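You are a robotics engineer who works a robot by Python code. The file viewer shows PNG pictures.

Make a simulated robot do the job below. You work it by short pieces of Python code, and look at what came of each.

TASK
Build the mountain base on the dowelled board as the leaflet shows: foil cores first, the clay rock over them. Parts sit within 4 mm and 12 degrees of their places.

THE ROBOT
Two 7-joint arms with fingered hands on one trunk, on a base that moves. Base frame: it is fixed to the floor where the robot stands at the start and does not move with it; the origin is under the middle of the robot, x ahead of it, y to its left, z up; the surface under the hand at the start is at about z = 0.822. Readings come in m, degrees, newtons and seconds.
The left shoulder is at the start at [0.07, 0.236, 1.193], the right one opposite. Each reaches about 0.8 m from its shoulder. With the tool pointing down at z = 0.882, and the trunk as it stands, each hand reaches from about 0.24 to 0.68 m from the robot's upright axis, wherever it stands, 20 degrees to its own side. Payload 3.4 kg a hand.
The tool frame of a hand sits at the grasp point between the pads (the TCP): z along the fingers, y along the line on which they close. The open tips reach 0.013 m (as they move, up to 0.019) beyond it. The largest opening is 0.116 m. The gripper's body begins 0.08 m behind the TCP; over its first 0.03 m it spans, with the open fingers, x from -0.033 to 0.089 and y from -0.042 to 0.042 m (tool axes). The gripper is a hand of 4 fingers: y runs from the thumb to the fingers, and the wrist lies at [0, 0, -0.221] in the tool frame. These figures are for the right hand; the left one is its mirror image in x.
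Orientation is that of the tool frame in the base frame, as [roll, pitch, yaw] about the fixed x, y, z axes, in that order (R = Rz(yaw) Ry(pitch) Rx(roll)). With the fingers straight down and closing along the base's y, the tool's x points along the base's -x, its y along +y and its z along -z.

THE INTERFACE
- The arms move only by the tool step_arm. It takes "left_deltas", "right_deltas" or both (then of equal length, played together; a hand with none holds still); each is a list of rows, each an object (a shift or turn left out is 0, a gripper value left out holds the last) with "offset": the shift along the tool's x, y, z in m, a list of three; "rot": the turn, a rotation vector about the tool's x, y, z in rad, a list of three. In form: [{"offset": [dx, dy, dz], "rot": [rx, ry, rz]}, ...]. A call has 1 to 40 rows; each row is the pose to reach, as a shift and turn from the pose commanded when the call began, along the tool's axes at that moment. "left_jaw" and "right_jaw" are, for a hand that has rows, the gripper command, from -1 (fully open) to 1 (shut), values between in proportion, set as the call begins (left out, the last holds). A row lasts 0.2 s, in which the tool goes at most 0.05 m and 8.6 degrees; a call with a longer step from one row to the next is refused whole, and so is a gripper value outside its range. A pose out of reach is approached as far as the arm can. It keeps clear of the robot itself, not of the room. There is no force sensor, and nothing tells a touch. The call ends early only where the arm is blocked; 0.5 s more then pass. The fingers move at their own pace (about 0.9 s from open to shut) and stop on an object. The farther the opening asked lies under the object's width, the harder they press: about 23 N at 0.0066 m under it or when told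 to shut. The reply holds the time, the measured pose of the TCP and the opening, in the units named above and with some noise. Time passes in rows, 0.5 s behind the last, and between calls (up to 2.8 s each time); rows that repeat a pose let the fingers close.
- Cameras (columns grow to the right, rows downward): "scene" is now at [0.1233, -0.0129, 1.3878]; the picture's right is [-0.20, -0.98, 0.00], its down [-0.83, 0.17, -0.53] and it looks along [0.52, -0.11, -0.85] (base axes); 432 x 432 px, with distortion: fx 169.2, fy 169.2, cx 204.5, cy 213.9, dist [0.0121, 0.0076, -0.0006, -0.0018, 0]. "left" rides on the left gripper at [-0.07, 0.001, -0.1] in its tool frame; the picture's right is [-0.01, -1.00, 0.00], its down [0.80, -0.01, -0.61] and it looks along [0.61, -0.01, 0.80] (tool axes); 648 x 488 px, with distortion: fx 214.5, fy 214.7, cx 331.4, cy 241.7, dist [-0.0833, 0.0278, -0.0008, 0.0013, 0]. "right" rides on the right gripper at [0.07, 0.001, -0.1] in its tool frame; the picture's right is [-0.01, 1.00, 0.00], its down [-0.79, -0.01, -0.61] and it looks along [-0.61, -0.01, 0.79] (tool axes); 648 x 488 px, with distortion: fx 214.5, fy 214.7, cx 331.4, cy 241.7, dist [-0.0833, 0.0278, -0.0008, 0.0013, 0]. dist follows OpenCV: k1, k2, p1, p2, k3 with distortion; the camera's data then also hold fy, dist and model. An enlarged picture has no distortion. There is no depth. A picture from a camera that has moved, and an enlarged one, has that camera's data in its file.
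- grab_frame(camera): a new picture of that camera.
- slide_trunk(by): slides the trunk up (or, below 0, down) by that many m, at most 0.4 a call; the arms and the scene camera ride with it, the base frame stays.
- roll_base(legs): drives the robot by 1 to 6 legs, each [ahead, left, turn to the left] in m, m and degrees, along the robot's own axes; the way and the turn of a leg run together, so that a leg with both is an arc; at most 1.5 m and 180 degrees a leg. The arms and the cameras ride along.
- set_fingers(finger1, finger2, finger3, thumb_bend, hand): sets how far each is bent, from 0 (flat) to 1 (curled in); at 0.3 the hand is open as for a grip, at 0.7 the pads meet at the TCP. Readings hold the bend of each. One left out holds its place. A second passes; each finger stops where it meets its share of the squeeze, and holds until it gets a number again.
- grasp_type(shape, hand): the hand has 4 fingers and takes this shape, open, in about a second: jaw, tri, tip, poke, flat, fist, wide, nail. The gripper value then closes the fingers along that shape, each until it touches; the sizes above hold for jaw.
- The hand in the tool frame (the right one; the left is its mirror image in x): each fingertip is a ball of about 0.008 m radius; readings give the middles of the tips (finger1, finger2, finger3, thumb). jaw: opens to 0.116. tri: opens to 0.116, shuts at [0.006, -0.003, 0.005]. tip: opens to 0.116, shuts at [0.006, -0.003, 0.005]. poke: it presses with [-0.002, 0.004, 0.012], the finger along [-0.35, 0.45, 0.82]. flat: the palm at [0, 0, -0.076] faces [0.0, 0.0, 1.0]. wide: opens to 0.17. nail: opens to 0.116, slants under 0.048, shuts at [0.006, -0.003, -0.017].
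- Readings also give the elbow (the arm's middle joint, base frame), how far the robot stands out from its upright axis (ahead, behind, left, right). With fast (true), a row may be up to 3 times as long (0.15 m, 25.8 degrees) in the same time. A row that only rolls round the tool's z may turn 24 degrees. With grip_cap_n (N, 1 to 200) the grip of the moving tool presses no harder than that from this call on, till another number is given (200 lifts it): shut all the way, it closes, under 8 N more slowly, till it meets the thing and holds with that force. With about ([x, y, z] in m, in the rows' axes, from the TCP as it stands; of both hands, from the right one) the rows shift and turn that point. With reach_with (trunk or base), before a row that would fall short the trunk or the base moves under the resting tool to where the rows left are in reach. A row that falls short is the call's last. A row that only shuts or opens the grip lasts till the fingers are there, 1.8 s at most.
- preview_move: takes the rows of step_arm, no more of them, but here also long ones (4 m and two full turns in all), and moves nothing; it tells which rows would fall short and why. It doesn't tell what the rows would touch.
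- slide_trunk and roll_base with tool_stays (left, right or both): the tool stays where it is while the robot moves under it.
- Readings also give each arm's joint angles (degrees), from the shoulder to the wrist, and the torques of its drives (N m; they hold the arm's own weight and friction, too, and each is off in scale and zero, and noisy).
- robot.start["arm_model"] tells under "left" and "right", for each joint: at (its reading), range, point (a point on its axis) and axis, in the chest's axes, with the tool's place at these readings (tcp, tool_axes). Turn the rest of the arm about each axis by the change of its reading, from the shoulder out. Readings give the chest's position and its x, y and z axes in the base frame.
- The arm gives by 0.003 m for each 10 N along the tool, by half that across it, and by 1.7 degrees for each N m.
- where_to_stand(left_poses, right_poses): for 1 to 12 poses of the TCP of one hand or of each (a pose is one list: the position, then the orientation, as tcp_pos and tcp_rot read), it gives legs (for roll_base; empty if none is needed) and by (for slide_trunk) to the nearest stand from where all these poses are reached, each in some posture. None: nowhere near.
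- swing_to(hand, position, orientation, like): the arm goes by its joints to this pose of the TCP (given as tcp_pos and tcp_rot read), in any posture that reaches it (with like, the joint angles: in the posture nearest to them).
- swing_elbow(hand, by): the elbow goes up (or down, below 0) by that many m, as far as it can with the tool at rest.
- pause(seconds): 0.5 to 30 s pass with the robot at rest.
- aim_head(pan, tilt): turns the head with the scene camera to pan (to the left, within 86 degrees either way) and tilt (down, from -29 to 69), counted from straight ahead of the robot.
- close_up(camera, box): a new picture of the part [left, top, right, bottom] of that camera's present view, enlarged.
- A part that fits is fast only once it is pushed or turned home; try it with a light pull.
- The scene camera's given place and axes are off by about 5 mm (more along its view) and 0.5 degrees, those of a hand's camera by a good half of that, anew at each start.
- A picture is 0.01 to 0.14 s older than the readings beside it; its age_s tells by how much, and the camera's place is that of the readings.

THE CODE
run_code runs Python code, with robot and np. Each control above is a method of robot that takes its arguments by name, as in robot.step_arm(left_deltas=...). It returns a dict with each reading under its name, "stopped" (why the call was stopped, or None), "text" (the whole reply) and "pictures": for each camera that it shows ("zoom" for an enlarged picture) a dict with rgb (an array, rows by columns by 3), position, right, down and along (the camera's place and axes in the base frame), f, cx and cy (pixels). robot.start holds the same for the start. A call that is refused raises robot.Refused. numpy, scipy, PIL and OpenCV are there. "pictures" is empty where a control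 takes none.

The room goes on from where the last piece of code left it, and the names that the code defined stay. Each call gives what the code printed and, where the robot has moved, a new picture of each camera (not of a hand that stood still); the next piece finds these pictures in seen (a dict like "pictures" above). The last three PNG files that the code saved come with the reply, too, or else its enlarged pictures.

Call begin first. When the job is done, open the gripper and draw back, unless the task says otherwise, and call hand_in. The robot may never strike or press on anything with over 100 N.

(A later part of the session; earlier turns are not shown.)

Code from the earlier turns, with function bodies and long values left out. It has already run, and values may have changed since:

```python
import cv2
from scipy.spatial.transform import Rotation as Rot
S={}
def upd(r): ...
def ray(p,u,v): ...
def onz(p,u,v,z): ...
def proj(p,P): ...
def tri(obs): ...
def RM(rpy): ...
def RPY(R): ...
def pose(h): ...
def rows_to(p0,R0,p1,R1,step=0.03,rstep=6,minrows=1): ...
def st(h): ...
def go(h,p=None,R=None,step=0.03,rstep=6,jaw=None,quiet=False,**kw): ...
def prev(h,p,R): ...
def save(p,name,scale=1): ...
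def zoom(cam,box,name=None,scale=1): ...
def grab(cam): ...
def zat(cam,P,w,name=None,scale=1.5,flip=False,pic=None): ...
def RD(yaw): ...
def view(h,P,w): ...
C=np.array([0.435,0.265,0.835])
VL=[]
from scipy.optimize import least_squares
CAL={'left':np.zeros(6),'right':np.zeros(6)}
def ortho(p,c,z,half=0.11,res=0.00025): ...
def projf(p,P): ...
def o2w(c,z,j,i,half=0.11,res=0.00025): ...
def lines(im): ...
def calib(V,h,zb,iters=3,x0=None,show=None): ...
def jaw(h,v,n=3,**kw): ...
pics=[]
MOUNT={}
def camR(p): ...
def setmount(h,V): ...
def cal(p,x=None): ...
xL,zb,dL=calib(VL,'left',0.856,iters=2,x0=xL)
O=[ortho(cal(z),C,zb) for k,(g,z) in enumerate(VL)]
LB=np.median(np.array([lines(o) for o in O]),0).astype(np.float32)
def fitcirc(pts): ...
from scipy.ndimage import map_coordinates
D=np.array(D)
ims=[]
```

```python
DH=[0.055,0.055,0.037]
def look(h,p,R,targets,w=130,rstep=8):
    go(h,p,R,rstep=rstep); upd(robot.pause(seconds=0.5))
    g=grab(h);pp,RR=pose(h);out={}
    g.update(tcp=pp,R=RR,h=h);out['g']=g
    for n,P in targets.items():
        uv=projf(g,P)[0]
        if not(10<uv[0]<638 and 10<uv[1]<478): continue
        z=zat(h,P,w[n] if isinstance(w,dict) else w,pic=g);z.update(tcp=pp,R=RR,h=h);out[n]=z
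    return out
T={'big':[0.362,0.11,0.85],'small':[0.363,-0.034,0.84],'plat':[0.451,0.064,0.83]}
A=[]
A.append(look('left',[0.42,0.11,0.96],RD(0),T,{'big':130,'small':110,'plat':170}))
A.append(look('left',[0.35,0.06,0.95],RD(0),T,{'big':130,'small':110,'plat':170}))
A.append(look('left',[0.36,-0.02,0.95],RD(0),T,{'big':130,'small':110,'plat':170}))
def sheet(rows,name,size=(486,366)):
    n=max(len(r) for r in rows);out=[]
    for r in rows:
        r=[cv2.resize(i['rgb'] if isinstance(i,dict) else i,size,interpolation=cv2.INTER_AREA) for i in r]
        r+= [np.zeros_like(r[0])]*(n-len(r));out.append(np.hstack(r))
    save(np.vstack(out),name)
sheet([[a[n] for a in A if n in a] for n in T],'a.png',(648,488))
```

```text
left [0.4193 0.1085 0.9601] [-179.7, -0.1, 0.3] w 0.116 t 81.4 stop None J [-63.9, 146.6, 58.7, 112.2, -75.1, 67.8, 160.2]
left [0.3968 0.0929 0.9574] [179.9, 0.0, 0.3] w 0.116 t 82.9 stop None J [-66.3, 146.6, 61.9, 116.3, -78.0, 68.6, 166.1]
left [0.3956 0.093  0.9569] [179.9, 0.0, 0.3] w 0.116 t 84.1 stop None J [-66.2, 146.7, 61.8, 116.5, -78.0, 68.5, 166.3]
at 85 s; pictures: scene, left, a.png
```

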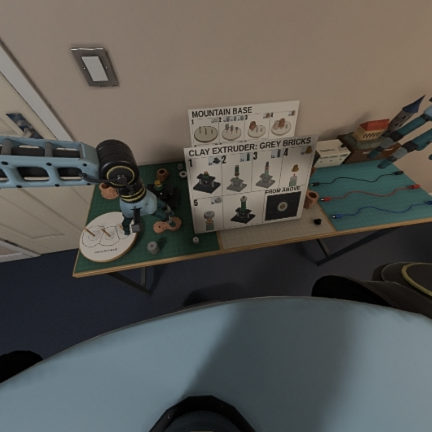

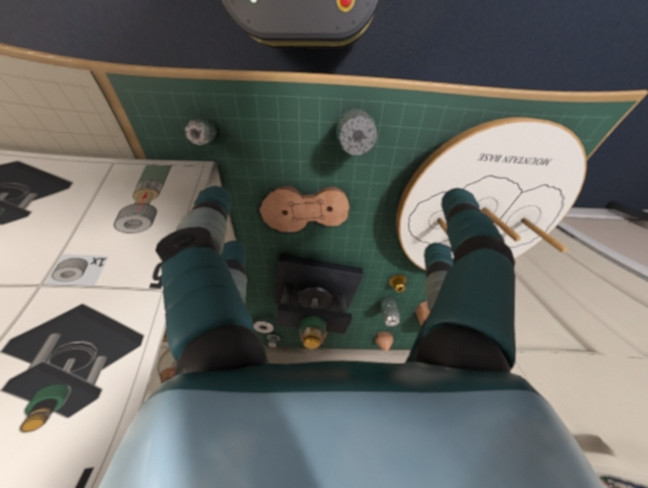

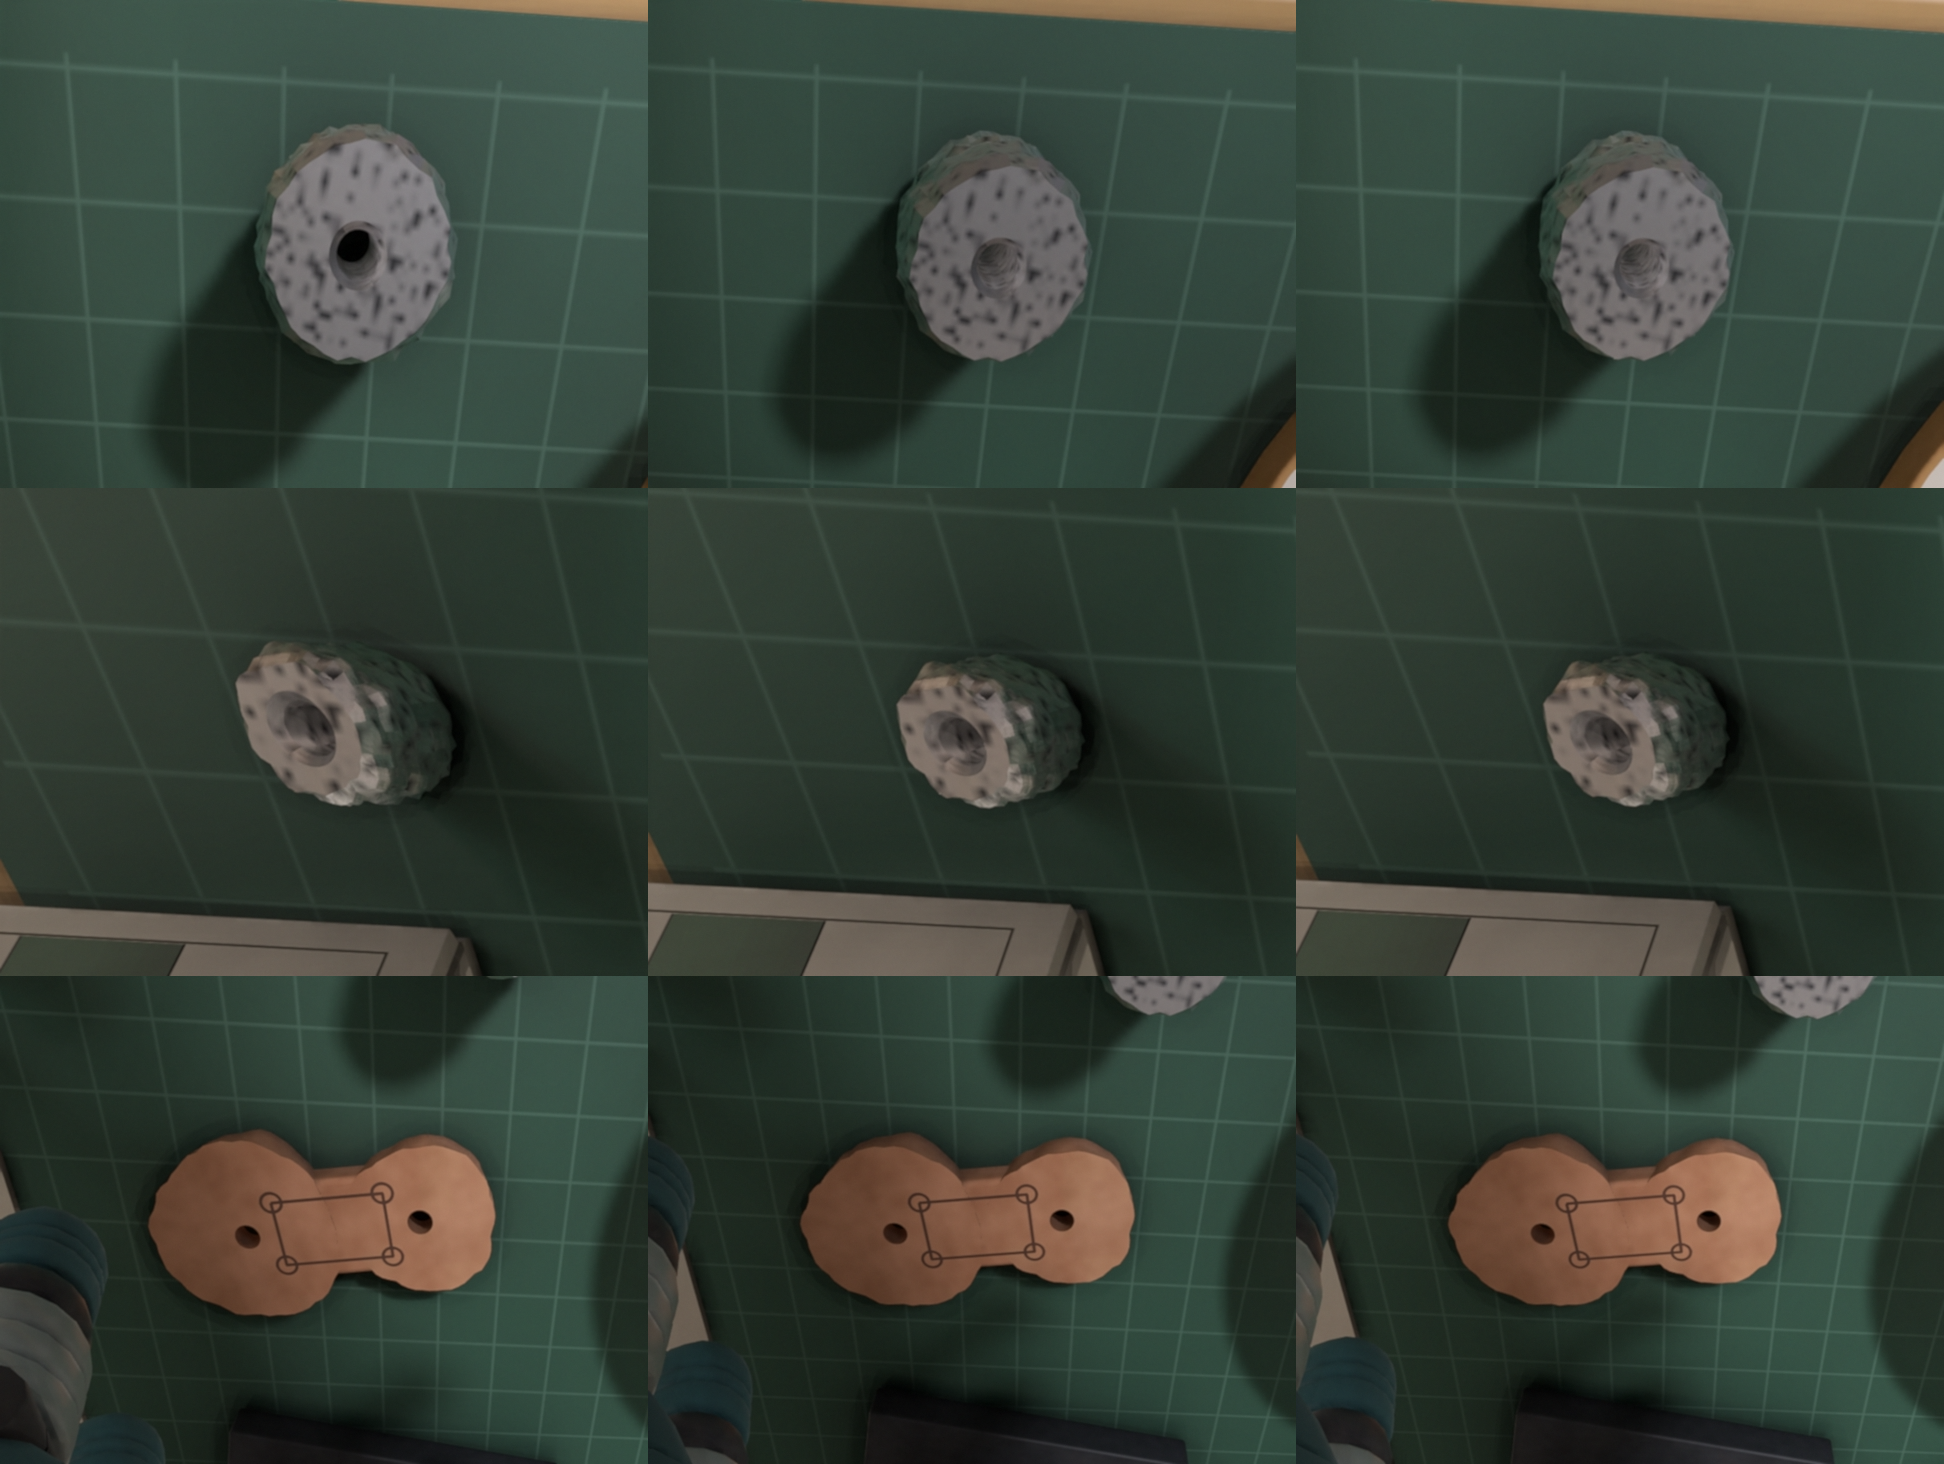

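```python
def zsweep(pics,c,zs,half=0.012,res=0.0002):
    out=[]
    for z in zs:
        O=[cv2.GaussianBlur(cv2.cvtColor(ortho(cal(p),c,z,half,res),cv2.COLOR_RGB2GRAY).astype(np.float32),(0,0),3) for p in pics]
        O=[(o-o.mean())/o.std() for o in O]
        out.append(np.mean([(O[i]*O[j]).mean() for i in range(len(O)) for j in range(i)]))
    k=int(np.argmax(out));return zs[k],out[k]
zs=np.arange(0.84,0.89,0.0005)
print(zsweep([A[0]['big'],A[1]['big'],VL[14][0],VL[13][0],VL[7][0]],[0.362,0.11],zs))
print(tri([(cal(A[0]['big']),357,256),(cal(A[1]['big']),349,268)]))
print(tri([(cal(A[0]['small']),302,729-488),(cal(A[1]['small']),954-648,742-488)]))
print(tri([(cal(A[0]['plat']),247,1237-976),(cal(A[1]['plat']),895-648,1233-976)]),tri([(cal(A[0]['plat']),420,1221-976),(cal(A[1]['plat']),1061-648,1220-976)]))
for p in [[0.362,0.11,0.86],[0.35,-0.034,0.85]]:
    for y in [0]: prev('left',p,RD(y))
```

```text
(np.float64(0.8654999999999972), np.float32(0.8538033))
(array([0.361 , 0.1112, 0.864 ]), array([0.0004, 0.0004]))
(array([ 0.3617, -0.0371,  0.8466]), array([0.0003, 0.0003]))
(array([0.4533, 0.034 , 0.8311]), array([0.0001, 0.0001])) (array([0.4477, 0.0879, 0.8307]), array([0.0004, 0.0004]))
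left hand would fall short: row 1, 2, 3 (row 1: joint 1, 2 at its end (1 is at the shoulder); short by 0.012 m and 0.0 degrees; another posture of the arm reaches the last pose; with reach_with the robot looks for a place from which the rows are in reach)
left fingertips at the last pose, as now bent (base frame): [[0.344, 0.044, 0.856], [0.382, 0.044, 0.856], [0.383, 0.176, 0.855], [0.345, 0.176, 0.855]]
left hand would fall short: row 1, 2, 3, 4 (row 1: joint 1, 2 at its end (1 is at the shoulder); short by 0.041 m and 0.0 degrees; another posture of the arm reaches the last pose; with reach_with the robot looks for a place from which the rows are in reach)
left fingertips at the last pose, as now bent (base frame): [[0.332, -0.1, 0.846], [0.37, -0.1, 0.847], [0.37, 0.032, 0.846], [0.332, 0.032, 0.846]]
at 85 s; pictures: scene
```

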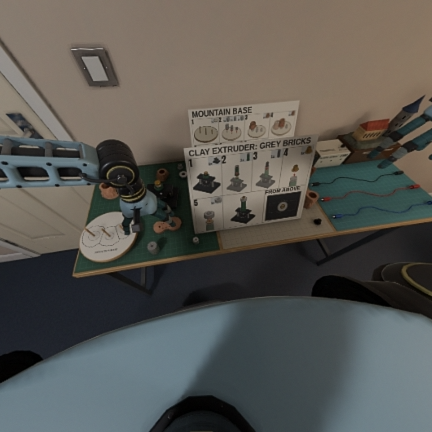

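```python
AM=robot.start['arm_model']
def fk(h,q,chest=None):
    m=AM[h];Rr=np.eye(3);t=np.zeros(3);el=None
    for i in range(7):
        a=np.array(m['axis'][i]);a/=np.linalg.norm(a);pt=np.array(m['point'][i])
        if i==3: el=Rr@pt+t
        Ri=Rot.from_rotvec(a*np.radians(q[i]-m['at'][i])).as_matrix()
        t=Rr@(pt-Ri@pt)+t;Rr=Rr@Ri
    cp=np.array(S['chest position']) if chest is None else np.array(chest);cR=np.array(S['chest axes']).T
    return cp+cR@(Rr@np.array(m['tcp'])+t),cR@Rr@np.array(m['tool_axes']).T,cp+cR@el
def ik(h,p,R,q0,chest=None,w=0.002):
    rg=np.array(AM[h]['range']);mid=rg.mean(1);hw=(rg[:,1]-rg[:,0])/2
    def f(q):
        a,b,_=fk(h,q,chest);u=(q-mid)/hw
        return np.concatenate([(a-p)*10,Rot.from_matrix(R.T@b).as_rotvec()*2,w*10*u[:6]**4])
    s=least_squares(f,np.clip(q0,rg[:,0]+1,rg[:,1]-1),bounds=(rg[:,0],rg[:,1]))
    a,b,el=fk(h,s.x,chest);return s.x.round(1),round(np.linalg.norm(a-p),4),round(np.degrees(Rot.from_matrix(R.T@b).magnitude()),1),el
print(fk('left',S['left_joint angles']))
for p,y in [([0.40,0.30,1.05],-40),([0.362,0.11,0.86],0),([0.362,0.11,0.86],-40),([0.35,-0.037,0.85],0),([0.35,-0.037,0.85],-30),([0.35,-0.037,0.85],-90),([0.443,0.308,0.9],0),([0.443,0.308,0.9],-90),([0.446,0.21,0.88],-90),([0.66,0.2,0.87],-90)]:
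    print(p,y,*ik('left',np.array(p),RD(y),[100,40,-90,105,-80,90,100]))
r=go('left',[0.40,0.30,1.06],RD(-40));print(r['text'])
```

```text
(array([0.3931, 0.092 , 0.9579]), array([[ 1.    ,  0.0046,  0.0019],
       [ 0.0046, -1.    , -0.0011],
       [ 0.0019,  0.0011, -1.    ]]), array([0.2967, 0.3618, 1.2845]))
[0.4, 0.3, 1.05] -40 [ 112.4   74.5 -101.1  118.5  -79.6   96.3   94. ] 0.0 0.0 [0.164  0.4889 1.2327]
[0.362, 0.11, 0.86] 0 [  78.9   42.4 -101.2  120.1 -106.7   78.2  170.3] 0.0 0.0 [0.2852 0.3965 1.1516]
[0.362, 0.11, 0.86] -40 [  78.9   42.4 -101.1  120.1 -106.7   78.2  130.3] 0.0 0.0 [0.2853 0.3965 1.1516]
[0.35, -0.037, 0.85] 0 [ 121.1  -15.5 -139.9  101.6  -52.7   33.9  172. ] 0.0 0.0 [0.3021 0.1419 1.3136]
[0.35, -0.037, 0.85] -30 [  80.6   11.  -103.9  101.6 -102.4   76.6  153.2] 0.0 0.0 [0.3383 0.2579 1.1478]
[0.35, -0.037, 0.85] -90 [  80.6   11.  -103.9  101.6 -102.4   76.6   93.2] 0.0 0.0 [0.3384 0.2578 1.1478]
[0.443, 0.308, 0.9] 0 [ 79.3  68.3 -91.2 107.3 -97.1  80.5 129.6] 0.0 0.0 [0.1948 0.4765 1.1752]
[0.443, 0.308, 0.9] -90 [ 79.3  68.3 -91.2 107.3 -97.1  80.5  39.6] 0.0 0.0 [0.1949 0.4765 1.1752]
[0.446, 0.21, 0.88] -90 [ 80.4  53.5 -95.9 107.  -99.5  78.6  54.8] 0.0 0.0 [0.2519 0.4359 1.1658]
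[0.66, 0.2, 0.87] -90 [ 79.4   2.9 -90.1  11.6 -91.7  76.5   8.8] 0.01 3.1 [0.3393 0.2184 1.1487]
left [0.3997 0.2998 1.0602] [-179.9, -0.5, -40.2] w 0.116 t 86.8 stop None J [-37.7, 109.6, 47.7, 119.0, -72.7, 89.1, 92.3]
time: 86.8
left_tcp_pos: [0.3997, 0.2998, 1.0602]
left_tcp_rot: [-179.9, -0.5, -40.2]
left_width: 0.116
left_shape: jaw
left_bend: [0.3, 0.3, 0.3, 0.28]
left_fingertips: [[-0.0187, 0.0663, 0.005], [0.0189, 0.066, 0.0055], [0.019, -0.0655, 0.0049], [-0.0195, -0.0661, 0.0048]]
left_joint angles: [-37.7, 109.6, 47.7, 119.0, -72.7, 89.1, 92.3]
left_joint torques: [7.66, 5.13, 5.62, -1.4, -0.09, 0.19, 0.05]
left_elbow: [0.1553, 0.4882, 1.2738]
right_tcp_pos: [0.3614, -0.5606, 1.1206]
right_tcp_rot: [-179.9, -0.3, 179.9]
right_width: 0.1159
right_shape: jaw
right_bend: [0.3, 0.3, 0.3, 0.3]
right_fingertips: [[0.0186, 0.0665, 0.0049], [-0.0185, 0.0658, 0.0044], [-0.0188, -0.0655, 0.0054], [0.019, -0.0668, 0.005]]
right_joint angles: [51.4, 92.8, -27.1, 87.4, -89.4, 114.5, 85.7]
right_joint torques: [5.26, 8.16, 6.19, 1.57, -0.01, -0.03, 0.0]
right_elbow: [0.0869, -0.5112, 1.2209]
left joints allow a turn about the tool's z of: [260.0, -80.0]
trunk travel left (down, up): [-0.705, 0.235]
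robot x, y, heading: [-0.001, -0.0016, -0.0]
stands out: [0.469, 0.263, 0.559, 0.636]
chest position: [0.0015, -0.0008, 1.1976]
chest axes: [[1.0, 0.0, -0.0018], [0.0, 1.0, 0.0007], [0.0018, -0.0007, 1.0]]
head pan, tilt: [-11.4, 57.7]
at 87 s; pictures: scene, left
```

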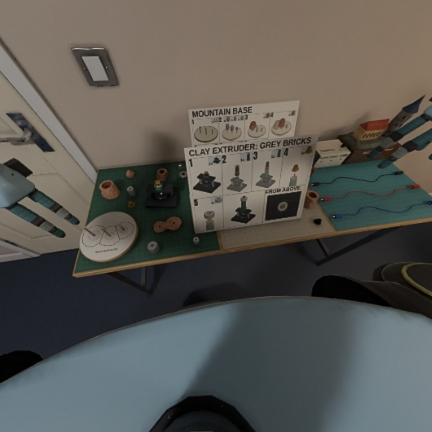

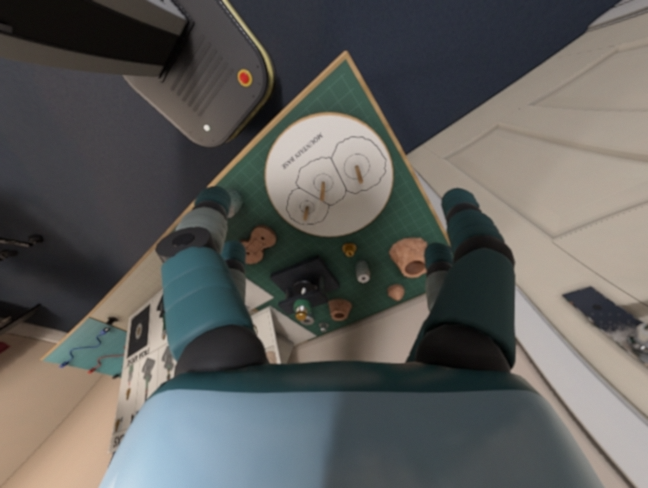

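```python
r=upd(robot.swing_to(hand='left',position=[0.40,0.32,1.08],orientation=[180,0,-40],like=[112,74,-101,118,-80,96,94]))
print(r['text'])
```

```text
time: 90.6
left_tcp_pos: [0.3998, 0.3206, 1.0798]
left_tcp_rot: [179.9, -0.1, -40.1]
left_width: 0.116
left_shape: jaw
left_bend: [0.3, 0.3, 0.3, 0.28]
left_fingertips: [[-0.0187, 0.0663, 0.005], [0.0189, 0.066, 0.0055], [0.019, -0.0655, 0.0049], [-0.0195, -0.0661, 0.0048]]
left_joint angles: [104.0, 76.6, -87.2, 116.8, -79.5, 102.9, 91.5]
left_joint torques: [7.89, -2.65, 5.59, -0.37, -0.08, 0.17, 0.0]
left_elbow: [0.1557, 0.4949, 1.2288]
right_tcp_pos: [0.3611, -0.5605, 1.1207]
right_tcp_rot: [-179.9, -0.2, 179.9]
right_width: 0.1159
right_shape: jaw
right_bend: [0.3, 0.3, 0.3, 0.3]
right_fingertips: [[0.0186, 0.0665, 0.0049], [-0.0185, 0.0658, 0.0044], [-0.0188, -0.0655, 0.0054], [0.019, -0.0668, 0.005]]
right_joint angles: [78.0, 92.4, -53.7, 88.1, -90.4, 114.4, 85.8]
right_joint torques: [5.11, 3.09, 6.21, 1.24, -0.03, 0.01, 0.0]
right_elbow: [0.085, -0.5106, 1.2193]
trunk travel left (down, up): [-0.705, 0.235]
robot x, y, heading: [-0.001, -0.0016, -0.0]
stands out: [0.469, 0.263, 0.56, 0.636]
chest position: [0.0011, 0.0003, 1.205]
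chest axes: [[1.0, 0.0, -0.0018], [0.0, 1.0, 0.0006], [0.0018, -0.0006, 1.0]]
head pan, tilt: [-11.4, 57.7]
at 91 s; pictures: scene, left
```

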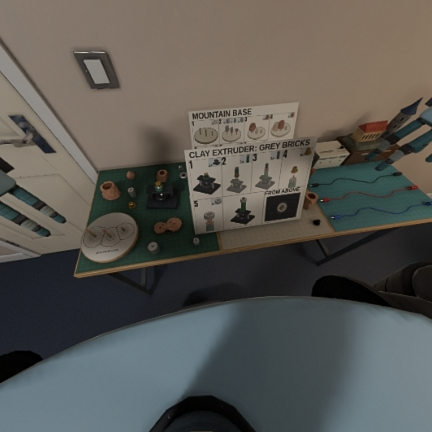

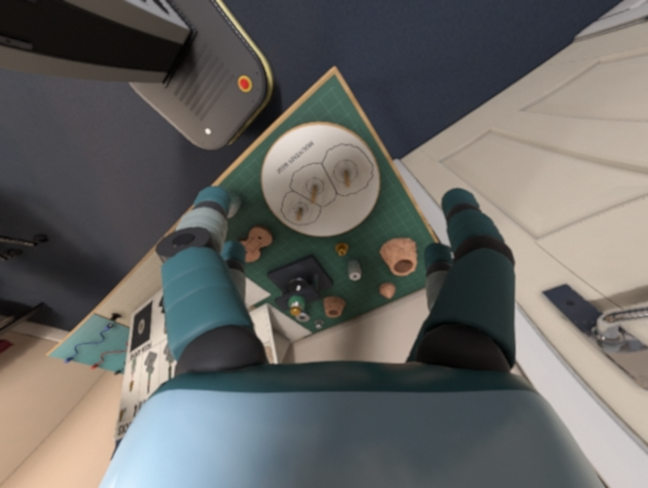

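```python
CMD={'left':(np.array([0.40,0.32,1.08]),RD(-40)),'right':pose('right')}
ERR={'left':[],'right':[]}
def sync(h): CMD[h]=pose(h);ERR[h]=[]
def check(h,r,quiet=False):
    p,R=pose(h);e=p-CMD[h][0];er=np.degrees(Rot.from_matrix(R@CMD[h][1].T).as_rotvec())
    ERR[h].append(np.concatenate([e,er]))
    bad=np.linalg.norm(e)>0.004 or np.linalg.norm(er)>1.2 or r['stopped']
    if not quiet or bad: print(h,p,S[h+'_tcp_rot'],'err mm',(e*1000).round(1),er.round(1),'w',S[h+'_width'],'J',np.round(S[h+'_joint angles']).astype(int).tolist())
    if bad: print('!!',r['stopped'],[l for l in r['text'].split('\n') if not l.startswith(('left_','right_','chest','head','trunk','robot x','stands','time'))])
    return not bad
def go(h,p=None,R=None,step=0.03,rstep=7,jaw=None,quiet=False,hold=0,strict=True,**kw):
    p0,R0=CMD[h]
    p=p0 if p is None else np.array(p,float)
    if R is None:R=R0
    rows=rows_to(p0,R0,p,R,step,rstep);rows+=[rows[-1]]*hold
    assert len(rows)<=40,len(rows)
    a={h+'_deltas':rows}
    if jaw is not None:a[h+'_jaw']=jaw
    r=upd(robot.step_arm(**a,**kw))
    CMD[h]=(p.copy(),R.copy())
    ok=check(h,r,quiet)
    if not ok and strict: raise RuntimeError('move off')
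    return r
def prev(h,p,R):
    p0,R0=CMD[h]
    print(robot.preview_move(**{h+'_deltas':rows_to(p0,R0,p,R,0.05,8)})['text'].split('\n')[0])
T={'big':[0.361,0.111,0.855],'small':[0.362,-0.037,0.84],'plat':[0.451,0.064,0.83]}
W={'big':120,'small':110,'plat':190}
go('left',[0.37,0.14,1.0],RD(-60))
A.append(look('left',[0.36,0.11,0.93],RD(-90),T,W))
A.append(look('left',[0.36,0.02,0.94],RD(-70),T,W))
A.append(look('left',[0.37,-0.02,0.93],RD(-30),T,W))
sheet([[a[n] for a in A[3:] if n in a] for n in T],'a.png',(648,488))
```

```text
left [0.3692 0.1409 1.0002] [180.0, 0.1, -59.9] err mm [-0.8  0.9  0.2] [0.1 0.1 0.1] w 0.116 J [94, 50, -92, 126, -87, 90, 106]
left [0.359  0.1103 0.9292] [179.9, 0.1, -90.0] err mm [-1.   0.3 -0.8] [0.1 0.1 0. ] w 0.116 J [88, 44, -99, 125, -97, 83, 82]
left [0.36   0.0195 0.9398] [179.9, 0.4, -70.0] err mm [ 0.  -0.5 -0.2] [0.3 0.2 0. ] w 0.116 J [87, 24, -95, 114, -95, 86, 110]
left [ 0.37   -0.0209  0.9312] [180.0, -0.1, -29.9] err mm [ 0.  -0.9  1.2] [-0.  -0.1  0.1] w 0.116 J [85, 16, -95, 106, -96, 85, 150]
at 99 s; pictures: scene, left, a.png
```

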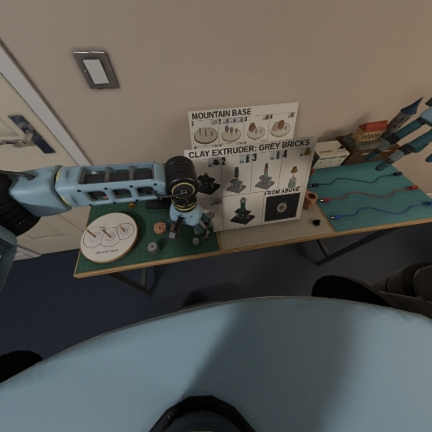

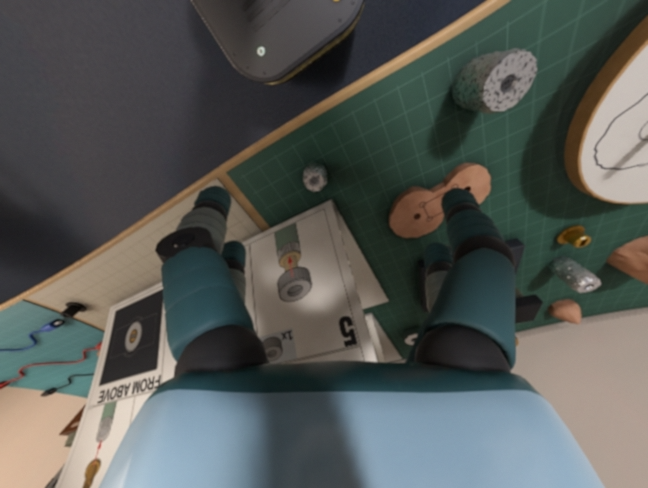

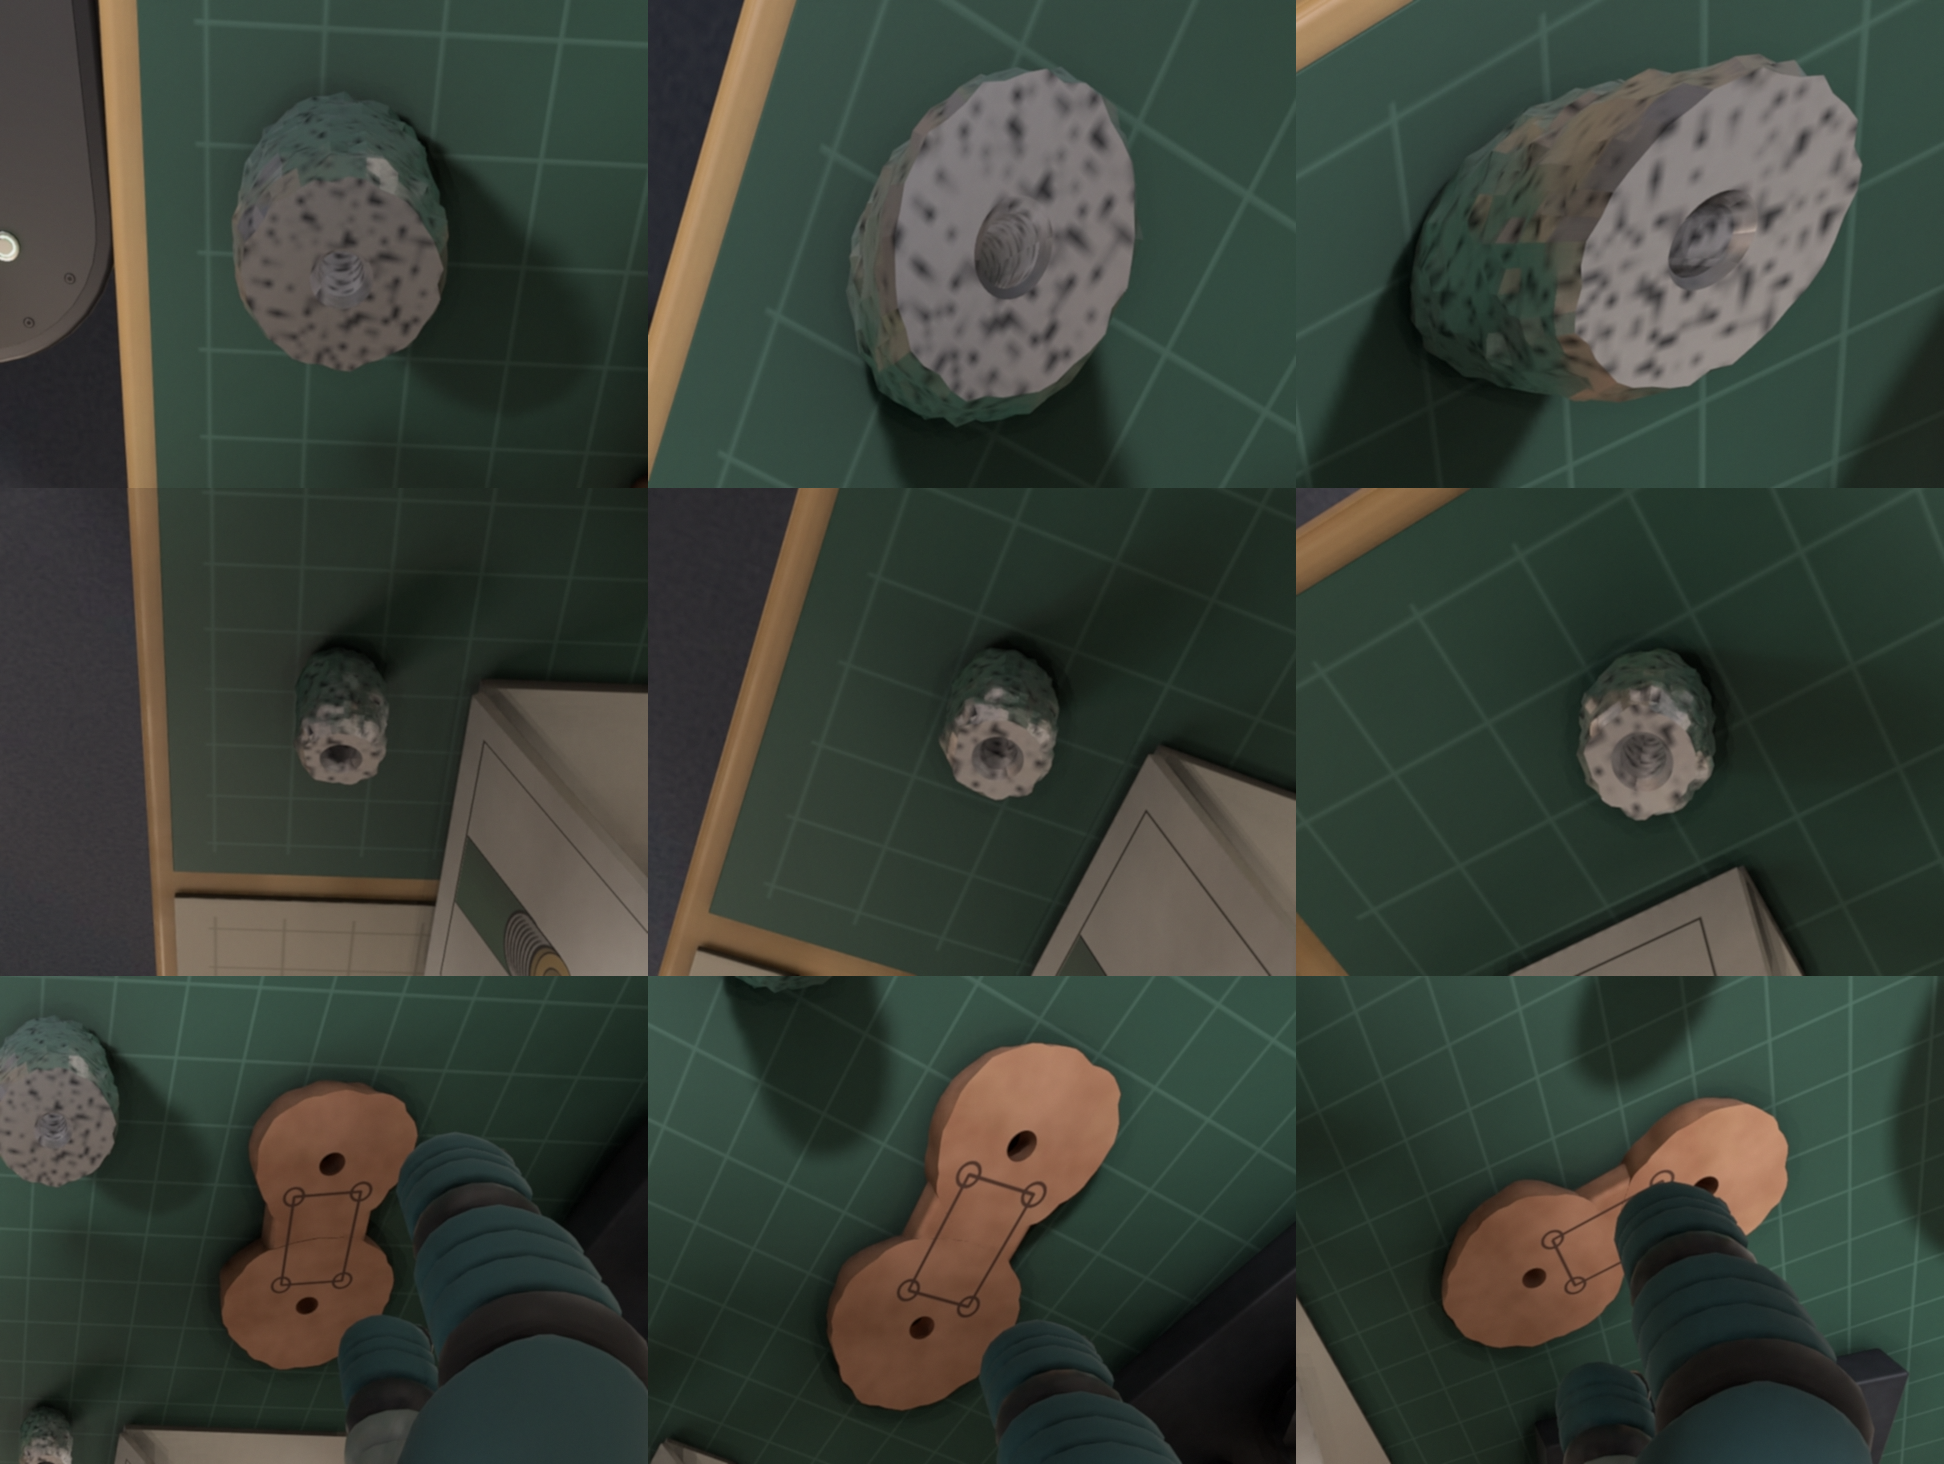

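```python
def T3(n,L): return tri([(cal(A[k][n]),u,v) for k,u,v in L])
Pb=T3('big',[(0,357,256),(1,349,268),(3,341,277),(4,1014-648,247),(5,1713-1296,239)]);print(Pb)
Ps=T3('small',[(0,302,241),(1,306,254),(3,341,758-488),(4,997-648,759-488),(5,1643-1296,762-488)]);print(Ps)
Ph1=T3('plat',[(0,247,261),(1,247,257),(3,306,1305-976),(4,921-648,1327-976),(5,1533-1296,1277-976)]);print(Ph1)
Ph2=T3('plat',[(0,420,245),(1,413,244),(3,332,1163-976),(4,1021-648,1145-976)]);print(Ph2,np.linalg.norm(Ph1[0]-Ph2[0]))
print('mat',zsweep([A[0]['big'],A[3]['big'],A[4]['big'],A[3]['plat']],[0.39,0.125],np.arange(0.81,0.835,0.0005),0.012))
print('leaflet corner',T3('small',[(0,450,930-488),(3,477,685-488),(4,1152-648,752-488),(5,1742-1296,868-488)]))
def grid(im,res,step=0.01):
    im=im.copy();n=im.shape[0];c=n/2
    for k in range(-20,21):
        a=int(round(c+k*step/res))
        if 0<=a<n:
            col=(255,255,0) if k==0 else (0,200,255)
            im[a,::4]=col;im[::4,a]=col
    return im
sheet([[grid(ortho(cal(A[k]['big']),Pb[0],Pb[0][2],0.025,0.0001),0.0001) for k in (0,3,4)],[grid(ortho(cal(A[k]['small']),Ps[0],Ps[0][2],0.025,0.0001),0.0001) for k in (0,4,5)]],'a.png',(500,500))
```

```text
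(array([0.3611, 0.1115, 0.8655]), array([0.0005, 0.0009, 0.0008, 0.0007, 0.0007]))
(array([ 0.3622, -0.0368,  0.8468]), array([0.0006, 0.0006, 0.0006, 0.0005, 0.0008]))
(array([0.4526, 0.0347, 0.8328]), array([0.0002, 0.0004, 0.0007, 0.0003, 0.0007]))
(array([0.4479, 0.088 , 0.8308]), array([0.0005, 0.0005, 0.0001, 0.0005])) 0.05353635496534289
mat (np.float64(0.8344999999999974), np.float32(-0.06839005))
leaflet corner (array([ 0.3947, -0.038 ,  0.8241]), array([0.0015, 0.0013, 0.0005, 0.0012]))
at 99 s; pictures: a.png
```

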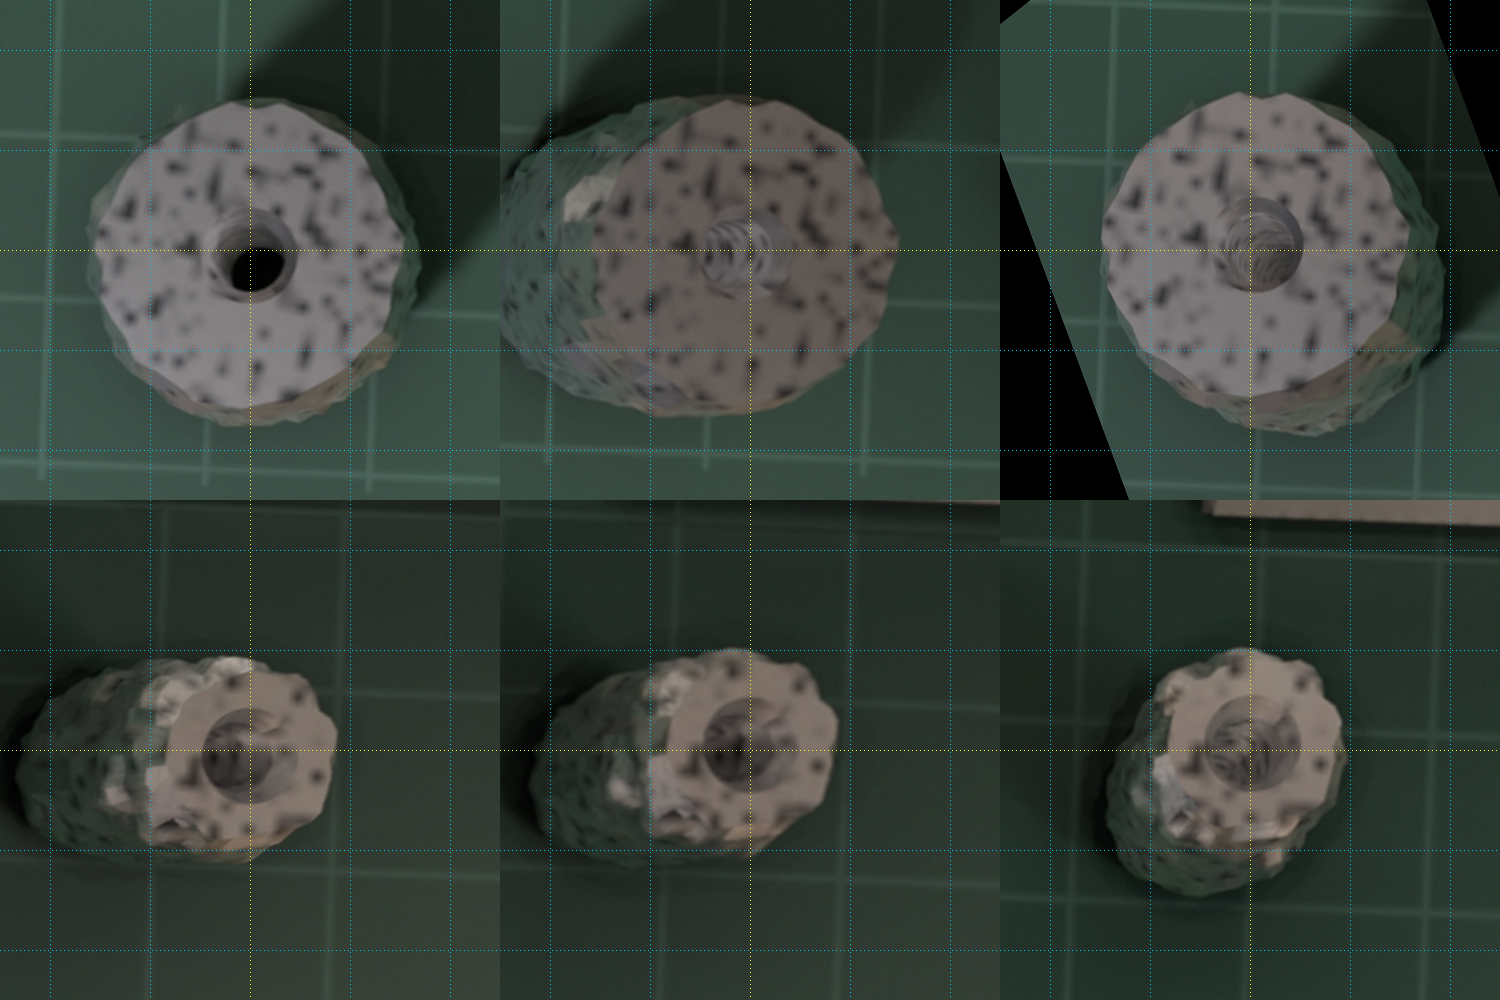

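```python
ZT=0.823
def w2j(w): return float(np.clip(1-2*w/0.116,-1,1))
def hold(h,n=3,**kw):
    r=upd(robot.step_arm(**{h+'_deltas':[{'offset':[0,0,0]}]*n},**kw));return r
def grip(h,v,n=3,cap=None):
    kw={h+'_jaw':v}
    if cap: kw['grip_cap_n']=cap
    r=hold(h,n,**kw)
    print('w',r[h+'_width'],'bend',r[h+'_bend'],'tips',(np.array(r[h+'_fingertips'])*1000).round(1).tolist());return r
def snap(h,P=None,w=200):
    g=grab(h);pp,RR=pose(h);g.update(tcp=pp,R=RR,h=h,cmd=(CMD[h][0].copy(),CMD[h][1].copy()))
    if P is None: return g
    z=zat(h,P,w,pic=g);z.update(tcp=pp,R=RR,h=h,cmd=g['cmd']);return z
go('left',[0.36,0.03,0.96],RD(-60),jaw=w2j(0.06))
go('left',[0.3611,0.1115,0.93],RD(-90))
go('left',[0.3611,0.1115,0.88],step=0.015)
go('left',[0.3611,0.1115,0.856],step=0.008)
zb0=snap('left',[0.3611,0.1115,0.856],220);save(zb0,'a.png',1.5)
```

```text
left [0.3598 0.0287 0.9595] [-179.8, 0.1, -60.0] err mm [-0.2 -1.3 -0.5] [ 0.2 -0.1 -0. ] w 0.0553 J [89, 27, -93, 117, -93, 88, 120]
left [0.3606 0.1105 0.9288] [-179.9, 0.1, -90.1] err mm [-0.5 -1.  -1.2] [ 0.1 -0.1 -0.1] w 0.0595 J [87, 44, -98, 125, -98, 83, 82]
left [0.3615 0.1098 0.881 ] [-180.0, 0.1, -90.0] err mm [ 0.4 -1.7  1. ] [ 0.1 -0.  -0. ] w 0.0595 J [82, 43, -102, 122, -105, 78, 81]
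left [0.3614 0.1108 0.8564] [-180.0, 0.1, -90.0] err mm [ 0.3 -0.7  0.4] [ 0.1 -0.  -0. ] w 0.0595 J [79, 42, -104, 120, -108, 76, 81]
at 106 s; pictures: scene, left, a.png
```

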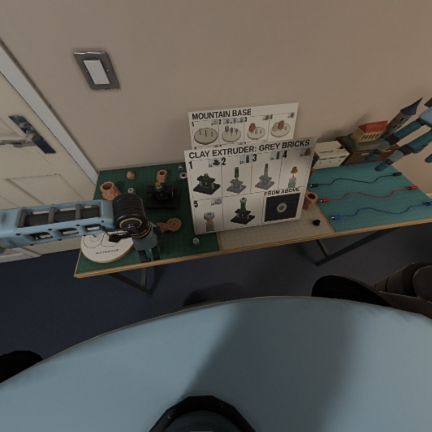

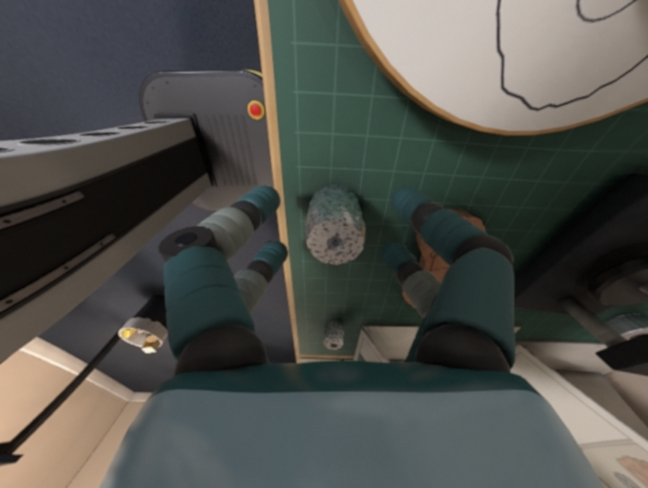

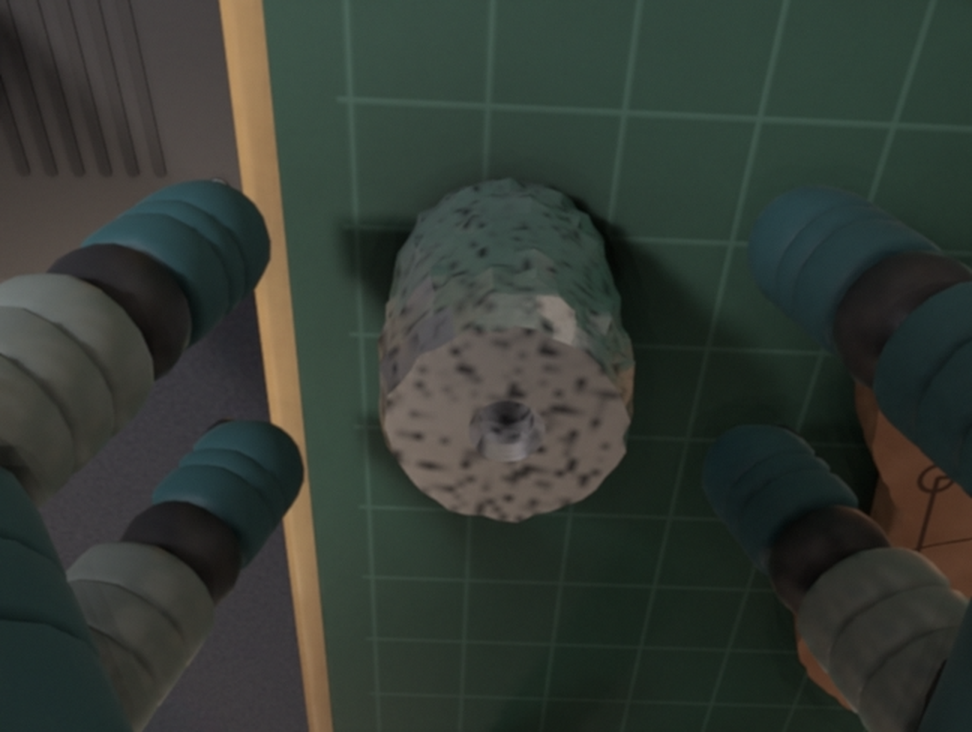

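```python
r=grip('left',w2j(0.03),3,cap=7)
r=grip('left',1,6,cap=7)
zb1=snap('left',[0.3611,0.1115,0.856],220);save(zb1,'a.png',1.5)
```

```text
w 0.0295 bend [0.61, 0.61, 0.6, 0.59] tips [[-18.7, 20.6, 5.3], [18.3, 22.0, 4.5], [18.5, -21.5, 3.9], [-19.3, -22.8, 4.9]]
w 0.0144 bend [0.66, 0.69, 0.68, 0.65] tips [[-19.4, 14.3, 3.7], [19.2, 9.8, 3.2], [18.8, -11.5, 3.0], [-18.2, -14.5, 3.7]]
at 109 s; pictures: scene, left, a.png
```

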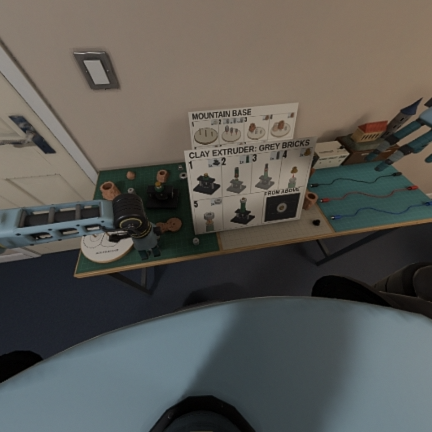

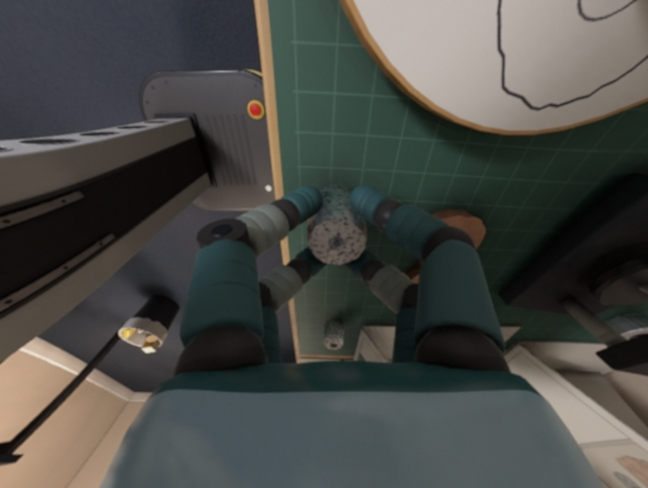

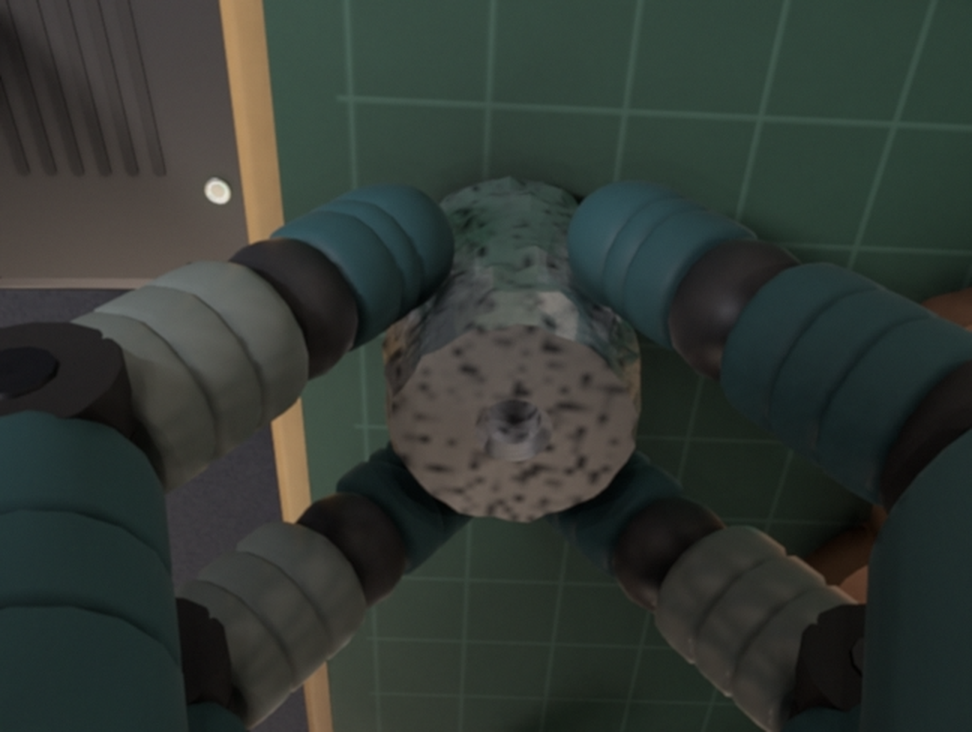

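```python
go('left',[0.3611,0.1115,0.88],step=0.008)
go('left',[0.3611,0.1115,0.975],step=0.02)
zb2=snap('left',CMD['left'][0],220)
go('left',[D[0][0],D[0][1],0.975],step=0.025)
go('left',[D[0][0],D[0][1],0.955],step=0.01,hold=2)
zb3=snap('left',CMD['left'][0],220)
gb3=snap('left')
print(S['left_fingertips'])
sheet([[zb1,zb2,zb3]],'a.png',(648,488))
zs=zat('scene',D[0]+[0,0,0.06],70,'b.png',2)
```

```text
left [0.3609 0.1115 0.8798] [-180.0, 0.1, -90.0] err mm [-0.2  0.  -0.2] [ 0.1 -0.  -0. ] w 0.0144 J [81, 43, -102, 122, -105, 79, 81]
left [0.361  0.1105 0.9736] [-180.0, 0.1, -90.0] err mm [-0.1 -1.  -1.4] [ 0.1 -0.  -0. ] w 0.0152 J [91, 45, -93, 126, -91, 88, 81]
left [0.444  0.3089 0.9749] [-180.0, 0.0, -90.0] err mm [ 0.4  0.8 -0.1] [ 0. -0.  0.] w 0.0146 J [89, 70, -91, 110, -91, 88, 40]
left [0.4434 0.3095 0.9546] [-180.0, 0.1, -90.0] err mm [-0.2  1.4 -0.4] [ 0.1 -0.  -0. ] w 0.0146 J [87, 70, -92, 110, -93, 86, 40]
[[-0.0186, 0.0135, 0.0039], [0.0187, 0.0108, 0.0036], [0.0188, -0.0109, 0.004], [-0.0182, -0.0145, 0.0037]]
at 116 s; pictures: scene, left, a.png, b.png
```

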